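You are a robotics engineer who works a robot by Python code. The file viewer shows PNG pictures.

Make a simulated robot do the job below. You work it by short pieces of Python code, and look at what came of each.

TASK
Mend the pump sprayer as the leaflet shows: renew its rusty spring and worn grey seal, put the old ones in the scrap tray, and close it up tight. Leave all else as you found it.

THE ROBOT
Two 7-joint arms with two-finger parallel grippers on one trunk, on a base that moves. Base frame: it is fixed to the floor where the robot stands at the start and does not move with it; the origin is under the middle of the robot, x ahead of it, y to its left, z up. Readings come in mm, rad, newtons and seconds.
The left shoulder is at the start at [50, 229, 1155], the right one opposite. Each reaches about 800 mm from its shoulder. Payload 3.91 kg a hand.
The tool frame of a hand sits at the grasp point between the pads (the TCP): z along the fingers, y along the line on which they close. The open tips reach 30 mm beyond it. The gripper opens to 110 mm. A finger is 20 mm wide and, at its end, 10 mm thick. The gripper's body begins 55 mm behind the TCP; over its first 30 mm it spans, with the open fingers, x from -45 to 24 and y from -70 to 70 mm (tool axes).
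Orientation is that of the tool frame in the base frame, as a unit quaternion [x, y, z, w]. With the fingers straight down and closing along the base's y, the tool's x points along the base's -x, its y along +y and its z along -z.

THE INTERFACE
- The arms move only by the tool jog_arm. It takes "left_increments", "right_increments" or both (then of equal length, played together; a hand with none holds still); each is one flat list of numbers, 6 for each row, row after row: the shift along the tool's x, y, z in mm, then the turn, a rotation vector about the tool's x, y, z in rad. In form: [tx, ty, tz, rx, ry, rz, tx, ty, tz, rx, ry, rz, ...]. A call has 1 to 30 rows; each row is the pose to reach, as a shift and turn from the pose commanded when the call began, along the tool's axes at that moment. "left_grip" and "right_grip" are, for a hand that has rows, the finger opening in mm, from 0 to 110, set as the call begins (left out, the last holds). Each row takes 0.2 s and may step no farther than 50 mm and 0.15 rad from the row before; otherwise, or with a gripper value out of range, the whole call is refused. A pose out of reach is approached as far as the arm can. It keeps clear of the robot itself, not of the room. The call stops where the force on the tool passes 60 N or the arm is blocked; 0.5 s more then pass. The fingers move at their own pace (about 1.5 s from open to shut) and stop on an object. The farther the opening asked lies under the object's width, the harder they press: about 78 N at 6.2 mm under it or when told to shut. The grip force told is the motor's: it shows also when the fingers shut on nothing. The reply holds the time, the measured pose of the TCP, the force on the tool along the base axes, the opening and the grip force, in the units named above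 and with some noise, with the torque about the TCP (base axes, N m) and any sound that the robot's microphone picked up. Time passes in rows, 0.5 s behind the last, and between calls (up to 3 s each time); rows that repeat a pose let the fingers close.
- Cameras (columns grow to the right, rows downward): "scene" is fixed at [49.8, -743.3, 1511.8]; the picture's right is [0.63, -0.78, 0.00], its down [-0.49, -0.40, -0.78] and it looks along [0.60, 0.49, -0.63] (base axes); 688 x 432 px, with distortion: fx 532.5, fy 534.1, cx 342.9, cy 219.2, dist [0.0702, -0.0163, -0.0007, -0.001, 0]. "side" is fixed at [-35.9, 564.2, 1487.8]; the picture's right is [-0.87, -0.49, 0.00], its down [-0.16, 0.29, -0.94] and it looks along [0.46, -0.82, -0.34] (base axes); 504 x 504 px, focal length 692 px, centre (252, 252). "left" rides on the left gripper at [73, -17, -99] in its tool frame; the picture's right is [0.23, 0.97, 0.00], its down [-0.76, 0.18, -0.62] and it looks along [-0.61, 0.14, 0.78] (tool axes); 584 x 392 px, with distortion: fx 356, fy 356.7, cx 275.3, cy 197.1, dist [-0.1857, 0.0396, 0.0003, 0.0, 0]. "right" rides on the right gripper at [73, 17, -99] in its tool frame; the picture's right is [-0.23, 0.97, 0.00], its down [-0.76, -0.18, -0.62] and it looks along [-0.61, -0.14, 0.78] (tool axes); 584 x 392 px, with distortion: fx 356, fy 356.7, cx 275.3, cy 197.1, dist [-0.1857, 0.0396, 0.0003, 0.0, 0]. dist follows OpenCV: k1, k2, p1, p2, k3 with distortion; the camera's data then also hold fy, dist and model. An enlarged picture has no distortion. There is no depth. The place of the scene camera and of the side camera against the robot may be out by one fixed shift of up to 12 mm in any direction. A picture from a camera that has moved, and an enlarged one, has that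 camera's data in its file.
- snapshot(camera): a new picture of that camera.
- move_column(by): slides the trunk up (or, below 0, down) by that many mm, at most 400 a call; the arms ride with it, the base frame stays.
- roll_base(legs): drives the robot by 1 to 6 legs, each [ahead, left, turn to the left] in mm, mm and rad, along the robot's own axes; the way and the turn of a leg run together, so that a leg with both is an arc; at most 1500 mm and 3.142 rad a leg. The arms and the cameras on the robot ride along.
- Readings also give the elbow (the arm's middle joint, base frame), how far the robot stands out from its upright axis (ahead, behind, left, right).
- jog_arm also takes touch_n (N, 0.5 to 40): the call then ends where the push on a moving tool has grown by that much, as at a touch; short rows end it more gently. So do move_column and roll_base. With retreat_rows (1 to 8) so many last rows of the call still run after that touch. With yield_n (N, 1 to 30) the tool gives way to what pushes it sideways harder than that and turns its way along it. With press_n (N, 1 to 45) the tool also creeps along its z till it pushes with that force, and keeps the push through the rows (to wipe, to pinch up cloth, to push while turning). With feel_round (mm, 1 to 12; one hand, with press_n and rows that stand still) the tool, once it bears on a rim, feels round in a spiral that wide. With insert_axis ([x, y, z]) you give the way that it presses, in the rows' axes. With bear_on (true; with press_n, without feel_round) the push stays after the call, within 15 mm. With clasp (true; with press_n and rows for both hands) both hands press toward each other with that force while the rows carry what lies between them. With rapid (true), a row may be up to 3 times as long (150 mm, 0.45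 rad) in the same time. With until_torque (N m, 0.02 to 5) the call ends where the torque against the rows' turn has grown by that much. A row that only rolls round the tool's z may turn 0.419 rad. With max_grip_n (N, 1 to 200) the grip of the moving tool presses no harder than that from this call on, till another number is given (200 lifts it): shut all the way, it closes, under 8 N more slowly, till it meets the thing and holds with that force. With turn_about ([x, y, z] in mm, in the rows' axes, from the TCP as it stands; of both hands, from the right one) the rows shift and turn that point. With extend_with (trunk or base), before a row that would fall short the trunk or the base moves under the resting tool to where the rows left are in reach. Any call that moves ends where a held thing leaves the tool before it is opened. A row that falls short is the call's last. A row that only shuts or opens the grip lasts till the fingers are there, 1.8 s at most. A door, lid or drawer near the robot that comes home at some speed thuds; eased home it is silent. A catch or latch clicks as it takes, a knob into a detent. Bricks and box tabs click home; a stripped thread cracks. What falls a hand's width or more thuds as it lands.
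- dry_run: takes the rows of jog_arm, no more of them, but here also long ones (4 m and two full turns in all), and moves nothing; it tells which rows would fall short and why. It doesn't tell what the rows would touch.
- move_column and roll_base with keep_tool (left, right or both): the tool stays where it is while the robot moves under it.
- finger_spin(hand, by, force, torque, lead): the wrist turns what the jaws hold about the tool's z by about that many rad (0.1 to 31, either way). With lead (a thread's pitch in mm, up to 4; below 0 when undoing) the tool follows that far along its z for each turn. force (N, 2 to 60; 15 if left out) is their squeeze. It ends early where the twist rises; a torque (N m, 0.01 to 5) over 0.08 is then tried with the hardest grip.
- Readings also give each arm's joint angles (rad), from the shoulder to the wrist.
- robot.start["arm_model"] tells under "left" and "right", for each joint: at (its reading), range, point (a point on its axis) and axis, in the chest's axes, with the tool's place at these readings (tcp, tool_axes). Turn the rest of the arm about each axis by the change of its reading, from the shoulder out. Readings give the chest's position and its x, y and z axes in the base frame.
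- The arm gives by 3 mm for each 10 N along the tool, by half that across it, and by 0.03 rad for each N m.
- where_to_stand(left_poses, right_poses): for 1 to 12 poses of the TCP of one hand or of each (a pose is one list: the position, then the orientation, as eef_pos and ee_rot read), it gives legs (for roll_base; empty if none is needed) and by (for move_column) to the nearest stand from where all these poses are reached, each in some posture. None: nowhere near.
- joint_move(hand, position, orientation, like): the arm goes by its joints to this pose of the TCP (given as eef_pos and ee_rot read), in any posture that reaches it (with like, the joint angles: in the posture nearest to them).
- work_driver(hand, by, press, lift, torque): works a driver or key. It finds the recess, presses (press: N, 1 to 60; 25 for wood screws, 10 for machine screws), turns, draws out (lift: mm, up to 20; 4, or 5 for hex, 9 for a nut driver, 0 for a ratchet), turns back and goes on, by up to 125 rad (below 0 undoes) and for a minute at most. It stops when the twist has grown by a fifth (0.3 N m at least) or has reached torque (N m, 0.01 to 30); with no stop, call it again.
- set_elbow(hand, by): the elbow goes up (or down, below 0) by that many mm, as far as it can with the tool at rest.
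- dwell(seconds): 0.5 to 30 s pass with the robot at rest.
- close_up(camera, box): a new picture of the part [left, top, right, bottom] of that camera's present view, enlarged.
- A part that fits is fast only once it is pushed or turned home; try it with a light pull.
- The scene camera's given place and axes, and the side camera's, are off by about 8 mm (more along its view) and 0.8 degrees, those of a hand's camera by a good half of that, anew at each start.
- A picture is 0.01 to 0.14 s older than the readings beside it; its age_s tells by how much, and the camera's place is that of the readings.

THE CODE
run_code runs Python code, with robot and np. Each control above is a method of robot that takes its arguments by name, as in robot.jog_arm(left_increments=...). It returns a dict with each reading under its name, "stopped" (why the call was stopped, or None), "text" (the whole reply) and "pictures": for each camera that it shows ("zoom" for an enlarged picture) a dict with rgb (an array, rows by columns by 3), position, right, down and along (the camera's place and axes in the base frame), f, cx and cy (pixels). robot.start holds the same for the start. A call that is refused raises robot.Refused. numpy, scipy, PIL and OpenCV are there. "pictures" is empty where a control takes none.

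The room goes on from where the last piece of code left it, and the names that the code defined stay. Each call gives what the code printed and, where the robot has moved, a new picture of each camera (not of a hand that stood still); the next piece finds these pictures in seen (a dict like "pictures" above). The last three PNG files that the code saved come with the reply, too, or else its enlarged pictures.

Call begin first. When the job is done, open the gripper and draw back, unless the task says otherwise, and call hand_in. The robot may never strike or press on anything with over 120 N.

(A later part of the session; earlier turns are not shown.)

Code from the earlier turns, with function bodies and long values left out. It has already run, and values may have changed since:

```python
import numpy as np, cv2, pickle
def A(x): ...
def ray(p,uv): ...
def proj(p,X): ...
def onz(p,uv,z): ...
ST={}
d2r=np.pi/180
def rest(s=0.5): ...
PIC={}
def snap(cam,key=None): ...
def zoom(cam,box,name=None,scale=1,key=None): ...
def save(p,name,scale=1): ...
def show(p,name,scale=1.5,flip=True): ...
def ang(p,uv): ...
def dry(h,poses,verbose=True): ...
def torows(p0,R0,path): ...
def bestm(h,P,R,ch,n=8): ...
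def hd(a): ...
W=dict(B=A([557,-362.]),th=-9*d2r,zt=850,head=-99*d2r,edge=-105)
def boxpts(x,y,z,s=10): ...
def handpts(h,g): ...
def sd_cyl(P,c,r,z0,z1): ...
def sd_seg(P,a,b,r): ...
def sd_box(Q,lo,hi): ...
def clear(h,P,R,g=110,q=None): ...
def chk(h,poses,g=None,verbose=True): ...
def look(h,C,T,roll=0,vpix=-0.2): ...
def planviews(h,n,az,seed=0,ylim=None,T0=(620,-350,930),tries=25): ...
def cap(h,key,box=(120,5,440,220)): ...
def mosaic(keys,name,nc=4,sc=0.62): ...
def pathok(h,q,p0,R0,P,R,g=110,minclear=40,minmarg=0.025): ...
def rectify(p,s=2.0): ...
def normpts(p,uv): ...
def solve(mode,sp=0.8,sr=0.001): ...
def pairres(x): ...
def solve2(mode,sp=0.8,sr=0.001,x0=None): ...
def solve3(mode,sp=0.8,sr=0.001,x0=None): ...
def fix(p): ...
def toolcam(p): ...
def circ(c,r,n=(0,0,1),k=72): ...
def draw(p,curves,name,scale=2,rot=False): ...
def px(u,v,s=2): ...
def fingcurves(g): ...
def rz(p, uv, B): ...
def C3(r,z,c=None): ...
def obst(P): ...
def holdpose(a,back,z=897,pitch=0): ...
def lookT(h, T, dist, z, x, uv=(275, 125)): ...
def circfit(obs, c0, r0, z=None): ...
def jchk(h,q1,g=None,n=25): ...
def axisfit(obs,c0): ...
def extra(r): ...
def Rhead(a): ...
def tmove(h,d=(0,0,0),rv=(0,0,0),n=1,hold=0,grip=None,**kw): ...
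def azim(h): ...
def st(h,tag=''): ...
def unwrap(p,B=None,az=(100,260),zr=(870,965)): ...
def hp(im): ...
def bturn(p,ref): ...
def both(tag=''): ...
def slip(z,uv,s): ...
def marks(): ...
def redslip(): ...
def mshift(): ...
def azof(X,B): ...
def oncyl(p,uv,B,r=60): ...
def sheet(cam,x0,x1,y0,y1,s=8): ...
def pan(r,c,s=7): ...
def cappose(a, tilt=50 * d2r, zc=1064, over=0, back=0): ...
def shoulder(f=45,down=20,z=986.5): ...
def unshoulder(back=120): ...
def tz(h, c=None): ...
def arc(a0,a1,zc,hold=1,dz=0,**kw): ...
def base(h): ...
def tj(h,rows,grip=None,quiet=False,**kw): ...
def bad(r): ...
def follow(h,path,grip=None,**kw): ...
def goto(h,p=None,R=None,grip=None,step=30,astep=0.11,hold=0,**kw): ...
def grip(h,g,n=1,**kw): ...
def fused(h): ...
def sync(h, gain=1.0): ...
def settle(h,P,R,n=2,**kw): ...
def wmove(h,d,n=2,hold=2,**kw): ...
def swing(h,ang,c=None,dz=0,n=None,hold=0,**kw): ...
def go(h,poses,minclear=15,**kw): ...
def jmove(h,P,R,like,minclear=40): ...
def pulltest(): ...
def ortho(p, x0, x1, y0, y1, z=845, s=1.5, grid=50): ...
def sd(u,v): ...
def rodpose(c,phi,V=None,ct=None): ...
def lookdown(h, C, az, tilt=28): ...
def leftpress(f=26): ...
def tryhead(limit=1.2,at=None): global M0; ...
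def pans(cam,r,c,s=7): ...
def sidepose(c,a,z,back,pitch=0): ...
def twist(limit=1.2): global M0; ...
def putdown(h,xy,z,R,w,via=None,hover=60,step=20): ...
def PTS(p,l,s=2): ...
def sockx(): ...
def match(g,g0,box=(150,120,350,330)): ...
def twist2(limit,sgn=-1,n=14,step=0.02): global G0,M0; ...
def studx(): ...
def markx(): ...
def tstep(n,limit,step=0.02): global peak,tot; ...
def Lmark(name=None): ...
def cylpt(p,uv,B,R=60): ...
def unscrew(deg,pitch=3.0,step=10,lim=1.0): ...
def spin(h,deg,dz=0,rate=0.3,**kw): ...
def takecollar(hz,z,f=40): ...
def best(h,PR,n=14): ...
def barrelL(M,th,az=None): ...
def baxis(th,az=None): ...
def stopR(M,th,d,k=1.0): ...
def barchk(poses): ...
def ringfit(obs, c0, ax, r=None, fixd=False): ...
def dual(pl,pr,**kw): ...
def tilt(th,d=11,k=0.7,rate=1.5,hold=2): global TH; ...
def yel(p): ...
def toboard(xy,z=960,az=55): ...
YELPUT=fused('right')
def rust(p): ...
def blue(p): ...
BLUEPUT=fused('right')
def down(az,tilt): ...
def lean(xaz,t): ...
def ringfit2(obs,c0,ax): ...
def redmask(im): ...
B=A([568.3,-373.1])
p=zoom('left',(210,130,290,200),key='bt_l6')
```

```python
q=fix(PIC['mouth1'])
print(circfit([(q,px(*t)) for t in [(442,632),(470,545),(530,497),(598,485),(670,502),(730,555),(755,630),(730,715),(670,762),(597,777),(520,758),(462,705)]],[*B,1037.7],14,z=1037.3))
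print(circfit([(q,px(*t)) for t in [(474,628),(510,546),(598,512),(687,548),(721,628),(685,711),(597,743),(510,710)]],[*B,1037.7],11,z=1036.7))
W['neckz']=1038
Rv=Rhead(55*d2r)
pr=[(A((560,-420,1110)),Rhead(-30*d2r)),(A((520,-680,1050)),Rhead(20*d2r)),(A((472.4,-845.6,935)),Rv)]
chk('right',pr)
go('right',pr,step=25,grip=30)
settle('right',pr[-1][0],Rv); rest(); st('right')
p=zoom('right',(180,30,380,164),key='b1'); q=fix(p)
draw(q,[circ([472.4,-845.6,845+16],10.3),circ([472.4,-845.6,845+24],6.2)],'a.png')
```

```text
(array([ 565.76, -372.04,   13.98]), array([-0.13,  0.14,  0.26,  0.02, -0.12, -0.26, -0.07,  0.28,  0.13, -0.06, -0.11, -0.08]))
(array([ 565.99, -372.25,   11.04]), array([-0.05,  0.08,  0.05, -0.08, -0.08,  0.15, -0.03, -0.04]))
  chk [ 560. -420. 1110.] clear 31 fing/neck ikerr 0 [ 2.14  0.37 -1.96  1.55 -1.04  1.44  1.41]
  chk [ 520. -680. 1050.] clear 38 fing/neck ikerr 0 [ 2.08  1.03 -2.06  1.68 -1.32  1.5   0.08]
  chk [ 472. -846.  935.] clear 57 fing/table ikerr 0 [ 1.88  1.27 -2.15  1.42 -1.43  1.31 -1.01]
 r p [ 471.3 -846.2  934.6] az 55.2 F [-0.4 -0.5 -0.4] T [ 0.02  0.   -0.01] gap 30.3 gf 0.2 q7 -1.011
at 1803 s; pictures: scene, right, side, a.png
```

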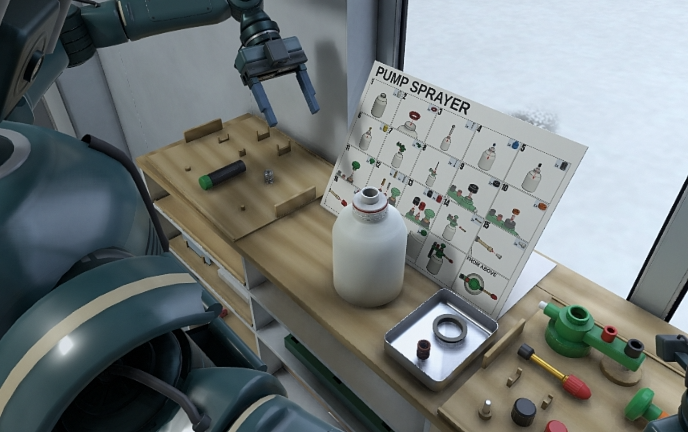

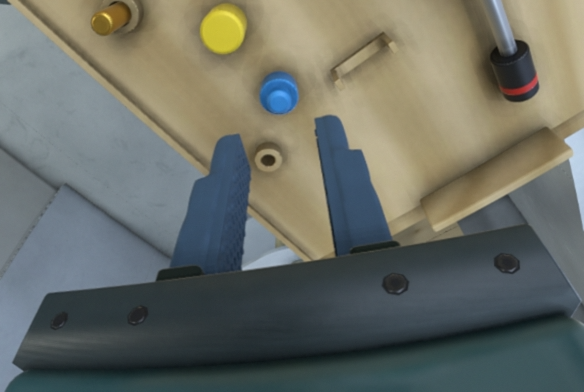

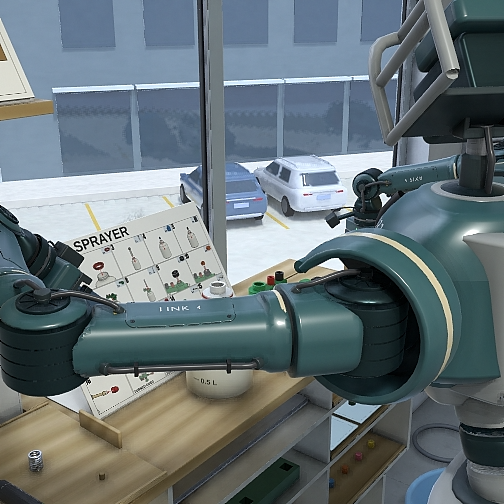

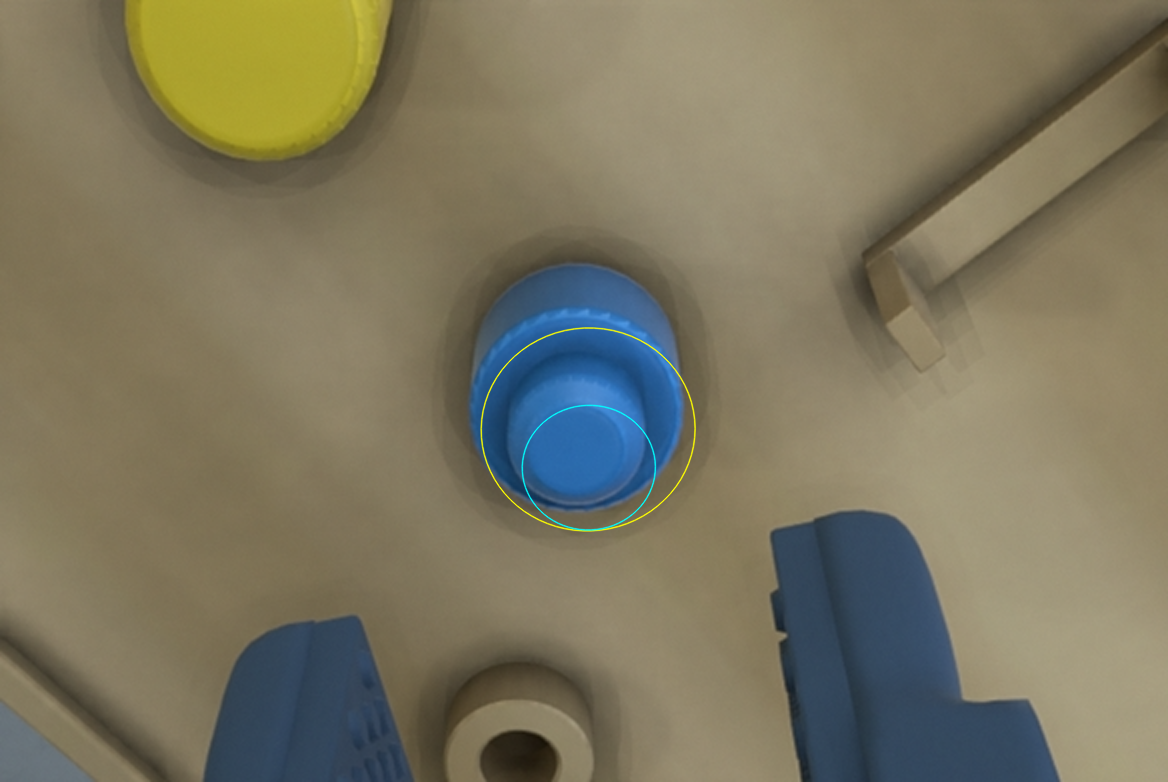

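```python
q=fix(PIC['b1'])
pts=[(471,412),(492,348),(577,308),(658,343),(683,405),(660,470),(577,511),(495,474)]
for z in (857,859,861): print(z,circfit([(q,px(*t)) for t in pts],[472,-845,z],10,z=z)[0])
pts2=[(525,451),(540,415),(575,403),(610,416),(625,451),(610,485),(575,498),(540,485)]
for z in (864,866,868): print(z,circfit([(q,px(*t)) for t in pts2],[472,-845,z],5,z=z)[0])
pts3=[(483,328),(510,290),(545,269),(578,264),(612,270),(645,290),(668,325)]
for z in (845,847): print(z,circfit([(q,px(*t)) for t in pts3],[472,-845,z],10,z=z)[0])
```

```text
857 [ 471.91 -844.64   10.38]
859 [ 472.53 -844.05   10.26]
861 [ 473.16 -843.45   10.15]
864 [ 471.16 -845.06    4.82]
866 [ 471.82 -844.44    4.76]
868 [ 472.48 -843.82    4.71]
845 [ 472.04 -844.53   10.12]
847 [ 472.63 -843.98   10.01]
at 1803 s; pictures: none, as the robot has not moved
```

```python
c=A([472.0,-844.5])
settle('right',A([*c,905]),Rv,step=10,n=1,grip=24)
r=goto('right',A([*c,890.3]),Rv,step=2,touch_n=2.5); rest(); st('right')
if not r['stopped']:
    grip('right',0,n=7,max_grip_n=6); grip('right',1,n=3,max_grip_n=12); rest(); st('right')
    wmove('right',(0,0,30),n=5,hold=2); rest(); st('right')
p=zoom('right',(210,70,350,164),'a.png',2,key='b2')
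```

```text
r p [ 472.2 -844.3  890.8] az 54.8 F [0.  0.7 0.5] T [-0.03  0.   -0.01] gap 24.2 gf 0.0 q7 -1.004
 r p [ 472.3 -844.4  891. ] az 54.8 F [-0.4 -1.1  0.3] T [ 0.05 -0.04 -0.01] gap 12.0 gf 9.4 q7 -1.004
 r p [ 471.6 -843.6  920.1] az 54.8 F [ 0.1 -0.9  0.9] T [ 0.01  0.04 -0.02] gap 12.0 gf 8.9 q7 -0.995
at 1813 s; pictures: scene, right, side, a.png
```

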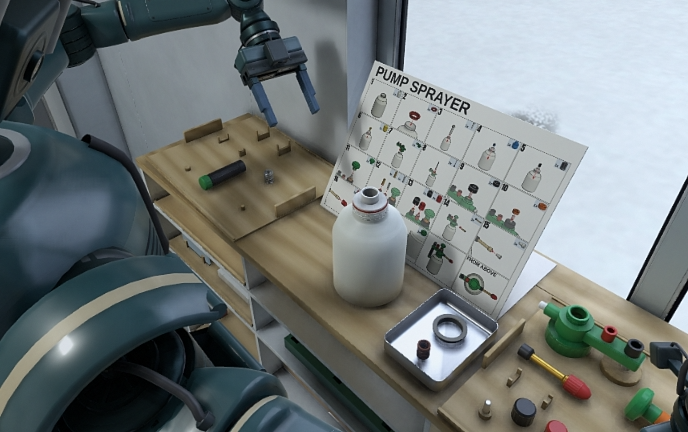

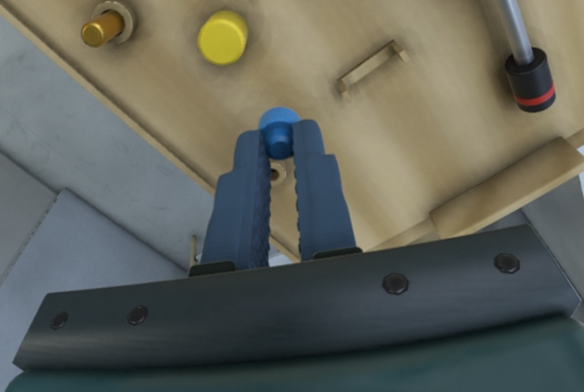

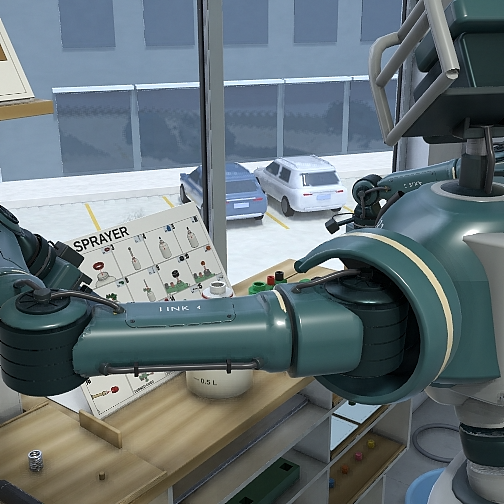

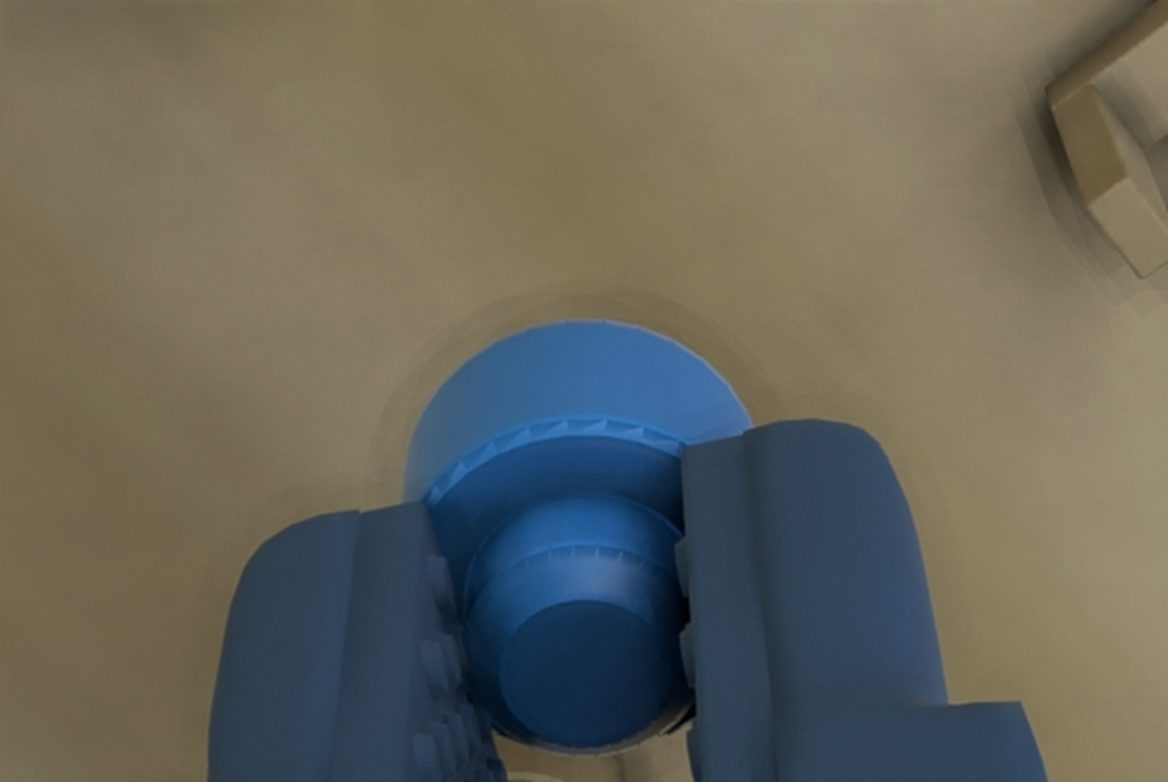

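```python
t=toolcam(PIC['b2'])
print(circfit([(t,px(*u)) for u in [(412,445),(440,385),(500,340),(585,320),(660,338),(715,375),(748,420)]],[0,0,45],10,z=44.5)[0])
print(circfit([(t,px(*u)) for u in [(500,672),(522,620),(585,600),(650,622),(672,672),(650,725),(585,747),(522,725)]],[0,0,24],5,z=24.2)[0])
M=A([566.0,-372.1]); B=M.copy(); W['B']=B
Ri=Rhead(-8*d2r)
pr=[(A((472,-844,1000)),Rv),(A((520,-680,1110)),Rhead(20*d2r)),(A((*M,1115)),Ri)]
go('right',pr,step=22)
settle('right',A((*M,1037.7+45.5+7)),Ri,step=8); rest(); st('right')
p=zoom('left',(210,140,290,210),key='bl_l1'); show(p,'a.png',1.5)
zoom('side',(197,255,237,295),'b.png',1.5,key='bl_s1')
zoom('right',(210,50,350,164),'c.png',2,key='bl_r1')
```

```text
[ 0.25 -0.23 10.18]
[ 0.07 -0.2   4.54]
 r p [ 565.4 -371.9 1090.3] az -8.0 F [0.1 0.5 1.1] T [ 0.02 -0.01 -0.02] gap 12.0 gf 9.0 q7 1.114
at 1824 s; pictures: scene, right, side, a.png, b.png, c.png
```

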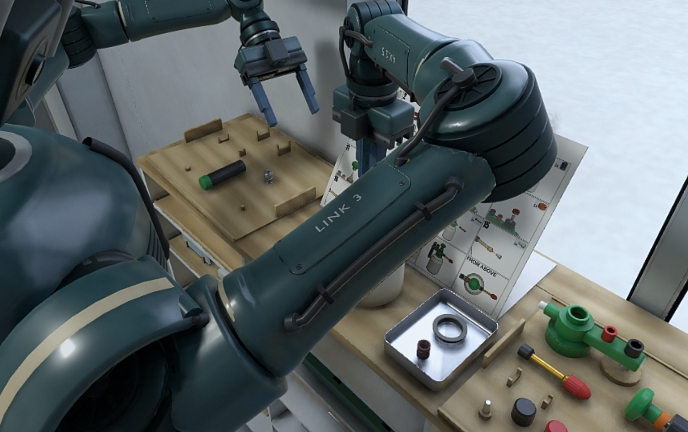

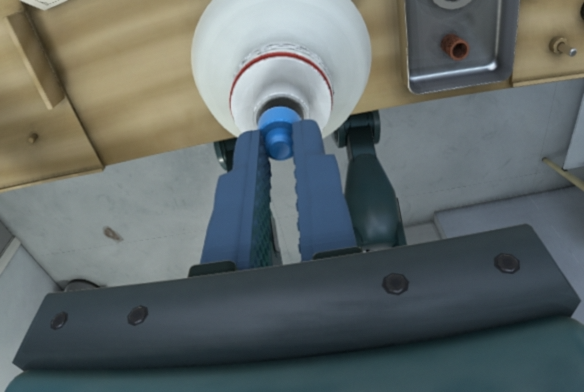

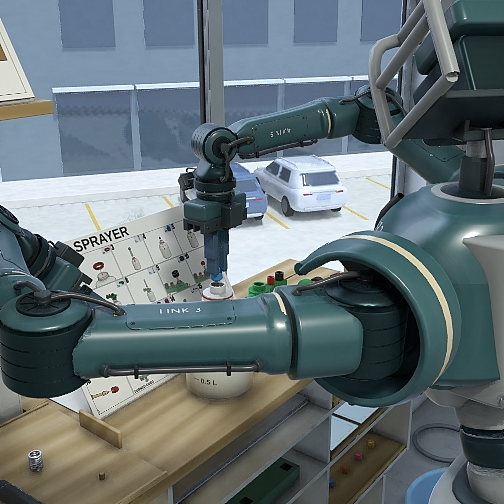

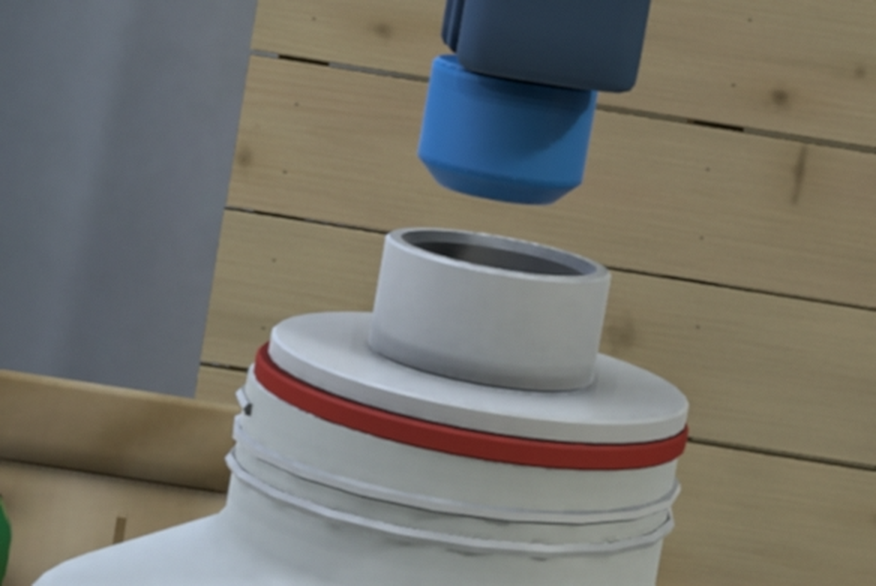

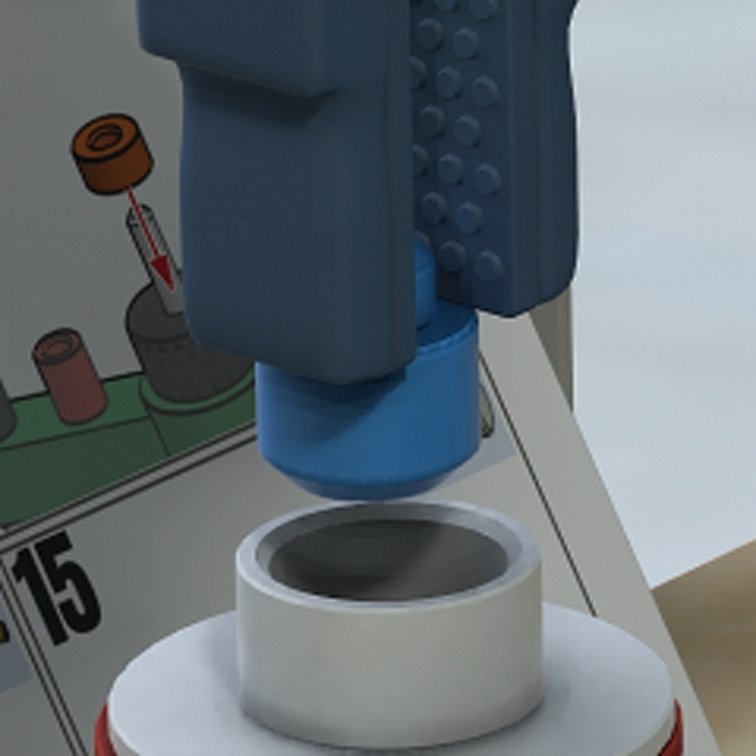

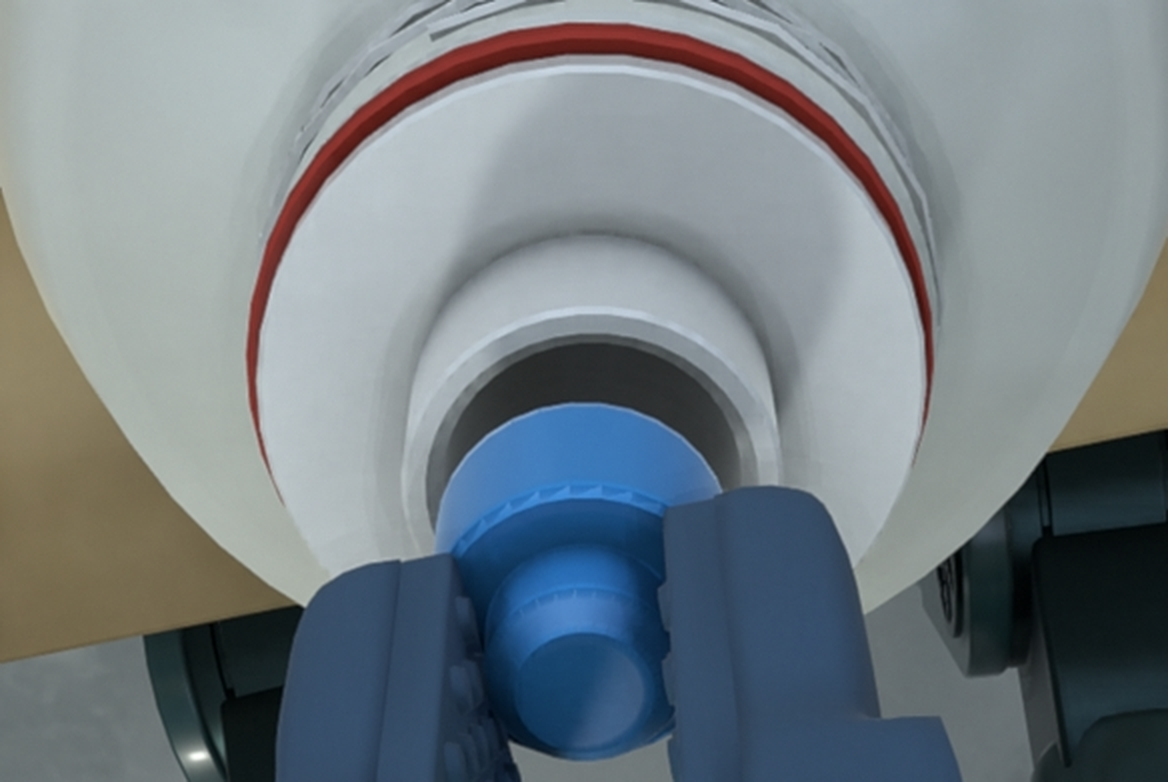

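```python
def feed(h,zend,lim=2.0,step=1.0,nmax=40,verbose=True):
    # lower in small steps until the commanded z reaches zend or the push passes lim
    for i in range(nmax):
        z=base(h)[0][2]
        if z<=zend+0.05: return True
        wmove(h,(0,0,-min(step,z-zend)),n=1,hold=2)
        F=A(ST[h+'_force'])
        if verbose: print('  ',A(ST[h+'_eef_pos']),F,ST[h+'_wrist_torque'])
        if F[2]>lim or np.hypot(*F[:2])>lim+1:
            rest(); F=A(ST[h+'_force'])
            if F[2]>lim or np.hypot(*F[:2])>lim+1: print('   bears',F); return False
    return False
wmove('right',(-1.3,-0.85,-4),n=2,hold=2)
ok=feed('right',1037.7+30.2+1.5,step=1.5)
p=zoom('left',(210,140,290,210),key='bl_l2'); show(p,'a.png',1.5)
zoom('side',(197,255,237,295),'b.png',1.5,key='bl_s2')
zoom('right',(210,50,350,164),'c.png',1.5,key='bl_r2'); print(ok,fused('right')[0])
```

```text
[ 565.5 -374.8 1086.1] [-0.1  0.7 -1.1] [-0.03, -0.02, 0.03]
   [ 564.4 -372.9 1084.2] [ 0.5  0.  -0.5] [-0.03, -0.02, 0.0]
   [ 564.7 -374.6 1081.5] [-0.5  0.5  0. ] [-0.05, -0.04, -0.01]
   [ 564.6 -372.7 1082.4] [ 0.3  0.8 -0.3] [-0.01, 0.0, 0.0]
   [ 564.2 -374.1 1080.2] [-0.2 -0.8 -0.2] [-0.01, -0.01, -0.02]
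   [ 564.3 -373.6 1078.5] [-0.2  0.2 -0.3] [0.03, 0.0, 0.0]
   [ 564.4 -373.3 1076.5] [ 0.2 -0.5  0. ] [0.01, -0.01, 0.0]
   [ 564.1 -373.3 1074.3] [ 0.1 -0.8 -0.7] [-0.02, 0.02, -0.04]
   [ 564.2 -372.  1074.1] [0.7 0.2 0.7] [-0.02, -0.02, -0.04]
   [ 565.5 -372.5 1070.1] [-0.4 -0.4  0.4] [0.0, -0.04, 0.05]
   [ 565.5 -372.6 1069.6] [ 0.1  0.6 -0.2] [0.04, 0.01, -0.02]
   [ 565.5 -372.6 1069.7] [-0.7  0.   0.4] [0.0, -0.01, 0.0]
True [ 565.38 -373.15 1070.01]
at 1834 s; pictures: scene, right, side, a.png, b.png, c.png
```

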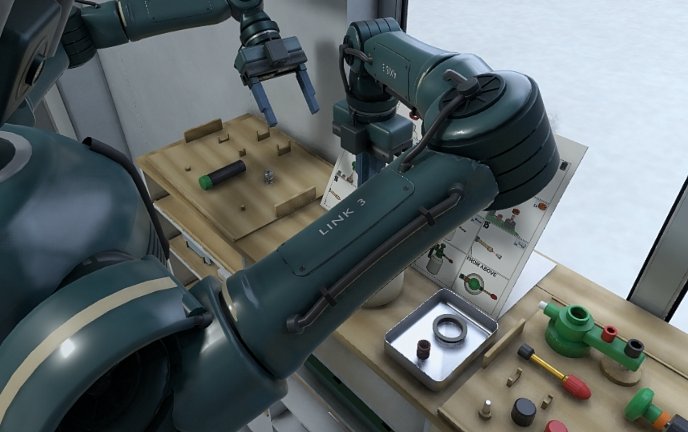

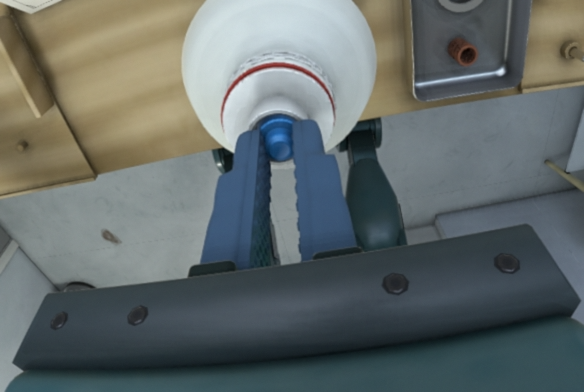

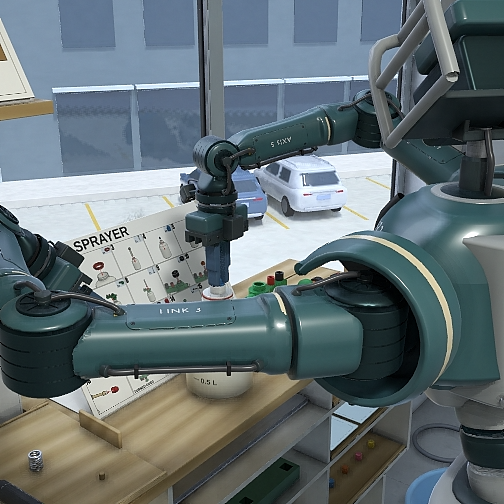

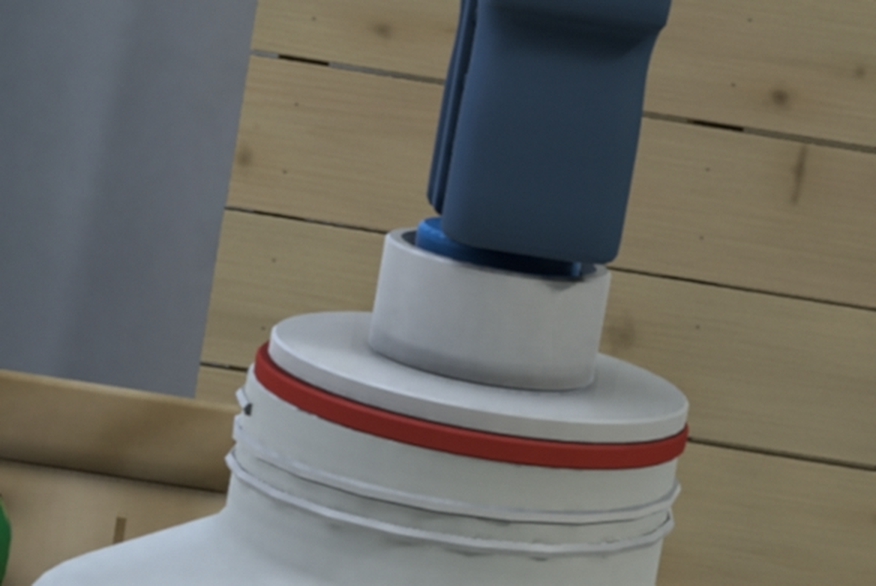

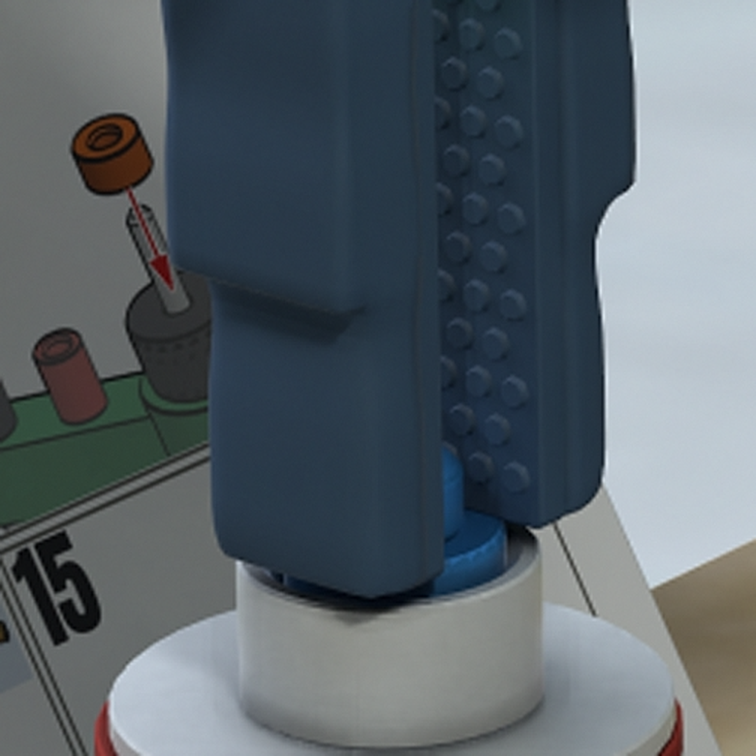

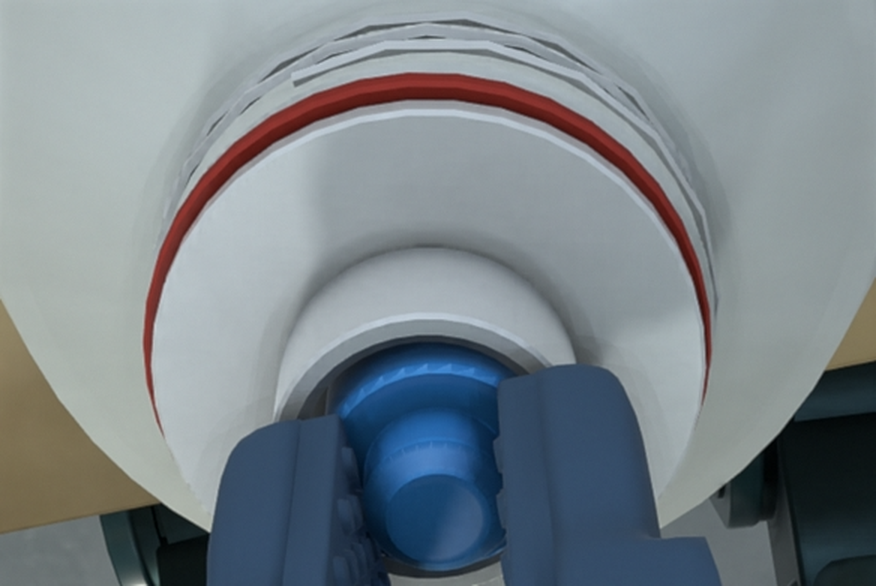

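```python
r=grip('right',17,n=5,max_grip_n=6); print(extra(r)); r=grip('right',26,n=3); print(extra(r))
wmove('right',(0,0,25),n=3,hold=1)
def borelook(h,az,zc=1205,name='a.png',key=None,tilt=18,g=60):
    R=down(az,tilt); cam=A([73,17 if h=='right' else -17,-99.])
    P=A([*M,zc])-R@cam
    go(h,[(P,R)],step=15,grip=g,minclear=8); settle(h,P,R,n=1); rest()
    p=snap(h); q=fix(p); uv=proj(q,A([*M,1037.7]))
    p=zoom(h,(uv[0]-45,uv[1]-32,uv[0]+45,uv[1]+32),key=key)
    im=(255*(p['rgb']/255.)**0.55).astype(np.uint8); save(im,name,2); return p
p=borelook('right',-8,key='bore_blue')
```

```text
! right ['heard: thud']
['heard: thud']
[]
at 1840 s; pictures: scene, right, side, a.png
```

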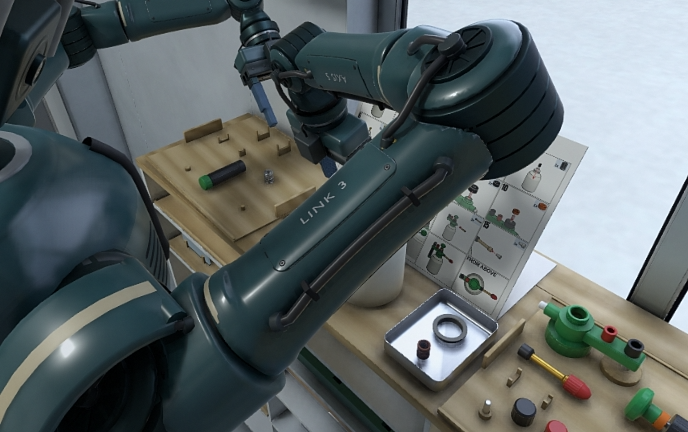

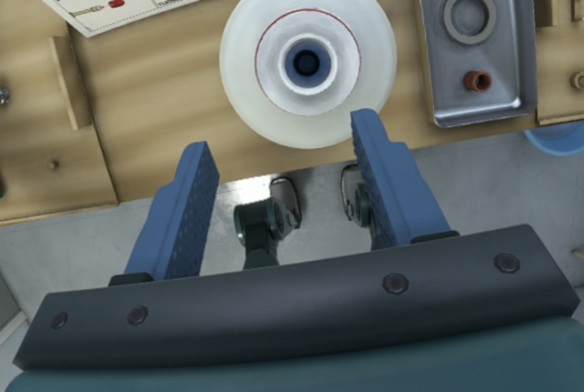

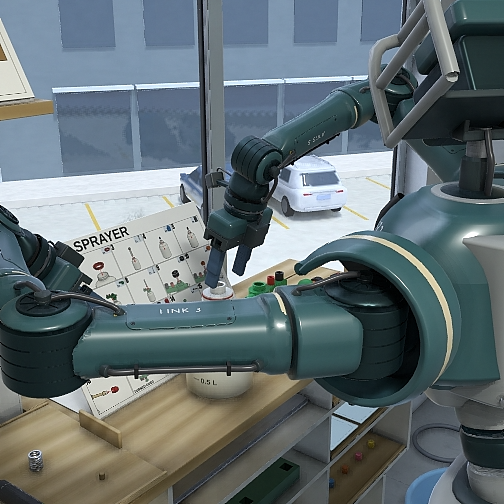

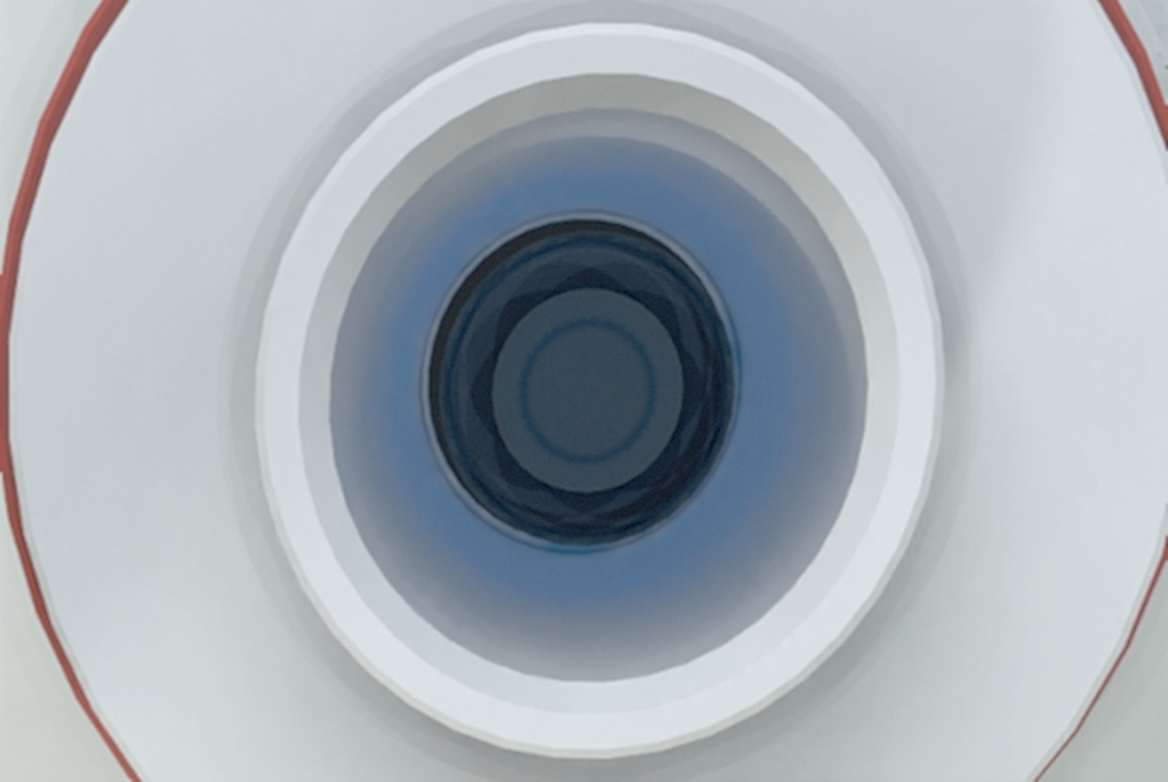

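```python
pr=[(A((530,-440,1130)),down(-30,5)),(A((540,-580,1100)),lean(-70,25)),(A((545,-570,1085)),lean(-97,42))]
chk('right',pr,72)
go('right',pr,step=25,grip=72)
Rs=down(80,0)
pl=[(A((671,-29,1020)),Rs),(A((671,-29,935)),Rs)]
go('left',pl,step=25,grip=40)
settle('left',pl[-1][0],Rs); rest(); st('left')
p=zoom('left',(190,40,370,160),key='spr1'); q=fix(p)
draw(q,[circ([671,-29,872],9.75),circ([671,-29,845],9.75)],'a.png')
p=zoom('side',(15,440,57,482),'b.png',1.5,key='spr_s')
```

```text
chk [ 530. -440. 1130.] clear 33 fing/neck ikerr 0 [ 2.22  0.48 -1.94  1.73 -1.11  1.45  1.5 ]
  chk [ 540. -580. 1100.] clear 61 fing/neck ikerr 0 [ 2.07  0.85 -2.02  1.48 -0.81  1.52  1.61]
  chk [ 545. -570. 1085.] clear 139 fing/bottle ikerr 0 [ 2.01  1.03 -2.02  1.61 -0.67  1.19  1.9 ]
 l p [670.3 -28.8 935. ] az 80.0 F [ 0.4 -0.1  0.2] T [-0.03 -0.03 -0.02] gap 40.0 gf 0.0 q7 -1.063
at 1851 s; pictures: scene, right, left, side, a.png, b.png
```

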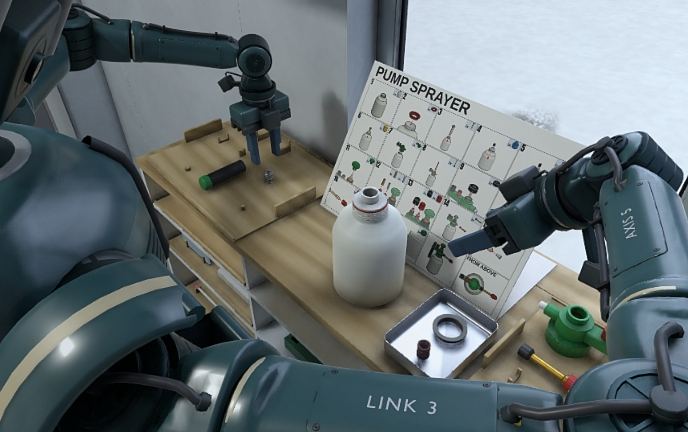

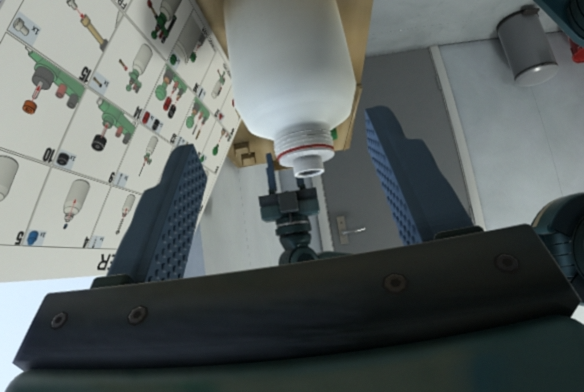

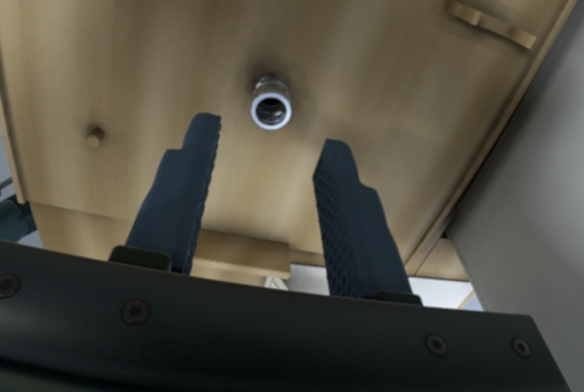

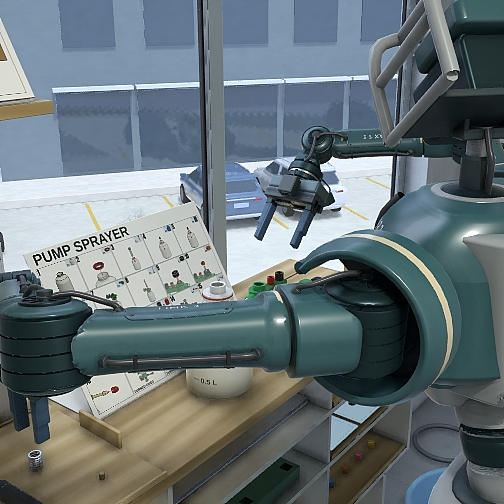

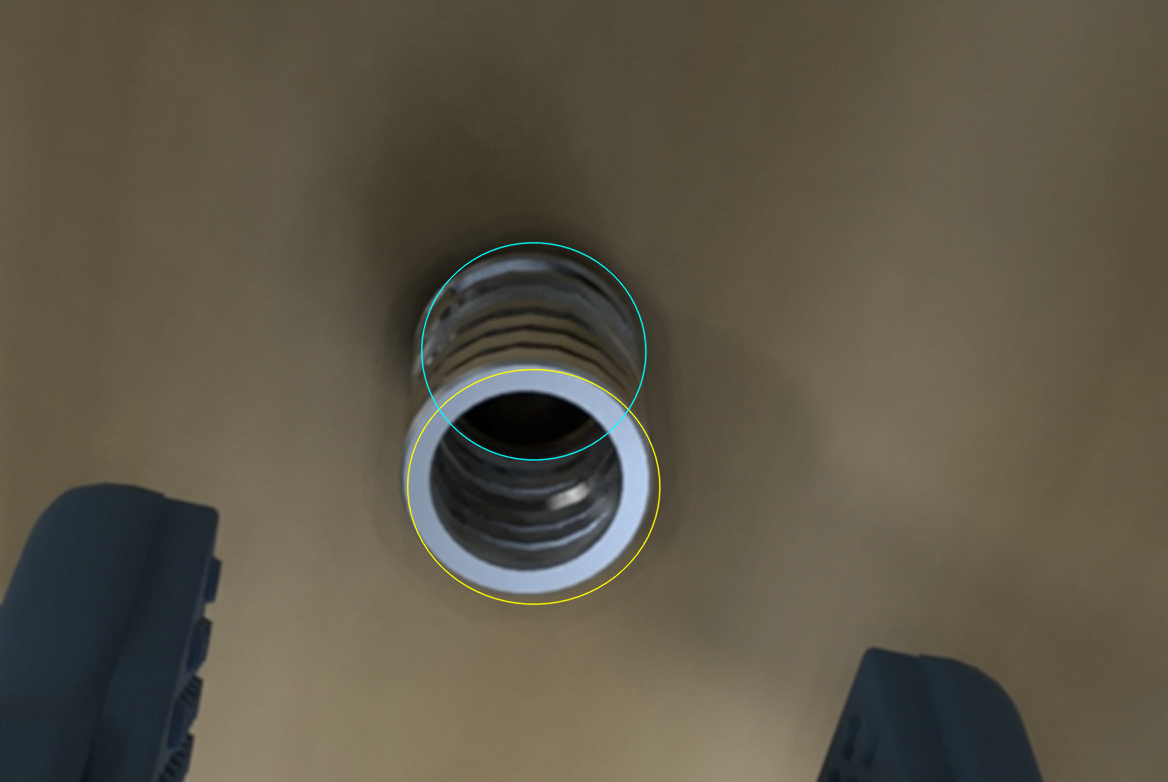

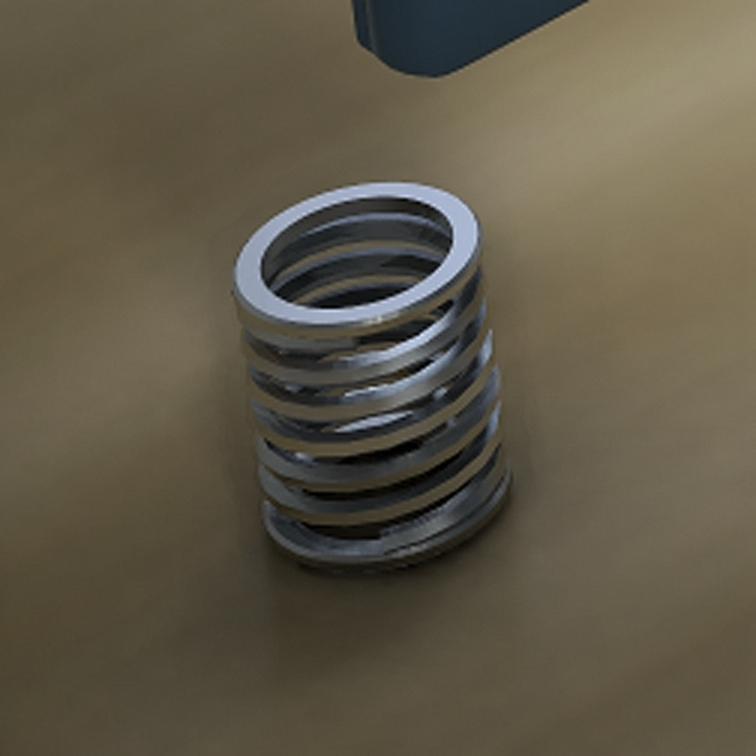

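```python
q=fix(PIC['spr1'])
inner=[(430,480),(458,416),(527,391),(594,416),(622,480),(595,543),(527,570),(458,544)]
for z in (868,869.5,871): print(z,circfit([(q,px(*t)) for t in inner],[671,-29,z],7,z=z)[0])
print(circfit([(q,px(*t)) for t in [(418,330),(445,287),(485,260),(527,253),(570,260),(610,287),(635,330)]],[671,-29,845],9.7,z=845.7)[0])
qs=fix(PIC['spr_s'])
top=onz(qs,px(357,253,1.5),869.5); print(top)
o,d=ray(qs,px(357,253,1.5)); o2,d2=ray(qs,px(387,500,1.5))
b=onz(qs,px(387,500,1.5),845); s=np.linalg.norm(b[:2]-o[:2])/np.linalg.norm(d[:2]); print('top z by side',o[2]+d[2]*s,b)
```

```text
868 [670.49 -30.25   7.62]
869.5 [670.45 -29.54   7.55]
871 [670.42 -28.84   7.47]
[670.5  -29.75   9.86]
[671.42 -29.43 869.5 ]
top z by side 869.0193790955472 [672.06 -29.78 845.  ]
at 1851 s; pictures: none, as the robot has not moved
```

```python
c=A([670.5,-29.7])
settle('left',A([*c,908]),Rs,step=10,n=1,grip=30)
r=goto('left',A([*c,892.3]),Rs,step=2,touch_n=2.5); rest(); st('left')
if not r['stopped']:
    grip('left',0,n=7,max_grip_n=6); grip('left',1,n=3,max_grip_n=10); rest(); st('left')
    wmove('left',(0,0,30),n=5,hold=2); rest(); st('left')
p=zoom('left',(205,80,345,174),'a.png',2,key='spr2')
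p=zoom('side',(10,420,62,472),'b.png',1.5)
Ri_l=down(125,0)
pl=[(A((670,-30,1040)),Rs),(A((610,-220,1125)),down(105,0)),(A((*M,1120)),Ri_l)]
chk('left',pl); dry('left',pl)
```

```text
l p [670.2 -30.2 891.8] az 79.5 F [ 0.4 -0.6  0.3] T [-0.02  0.04  0.02] gap 29.8 gf 0.1 q7 -1.072
 l p [670.2 -30.2 891.8] az 79.5 F [-0.3 -0.9  0.7] T [ 0.   -0.01 -0.01] gap 19.2 gf 8.8 q7 -1.072
 l p [670.5 -30.3 921.8] az 79.5 F [-0.3 -0.2  0. ] T [ 0.01 -0.01  0.  ] gap 19.2 gf 9.7 q7 -1.066
  chk [ 670.  -30. 1040.] clear 64 fing/table ikerr 0 [ 1.78  0.9  -1.72  1.45  1.7  -1.6  -1.06]
  chk [ 610. -220. 1125.] clear 125 fing/neck ikerr 0 [ 1.93  0.52 -1.65  1.51  1.87 -1.69 -0.17]
  chk [ 566. -372. 1120.] clear 52 fing/neck ikerr 0 [ 1.93  0.1  -1.66  1.3   1.93 -1.62  0.38]
dry: every row is in reach
at 1861 s; pictures: scene, left, side, a.png, b.png
```

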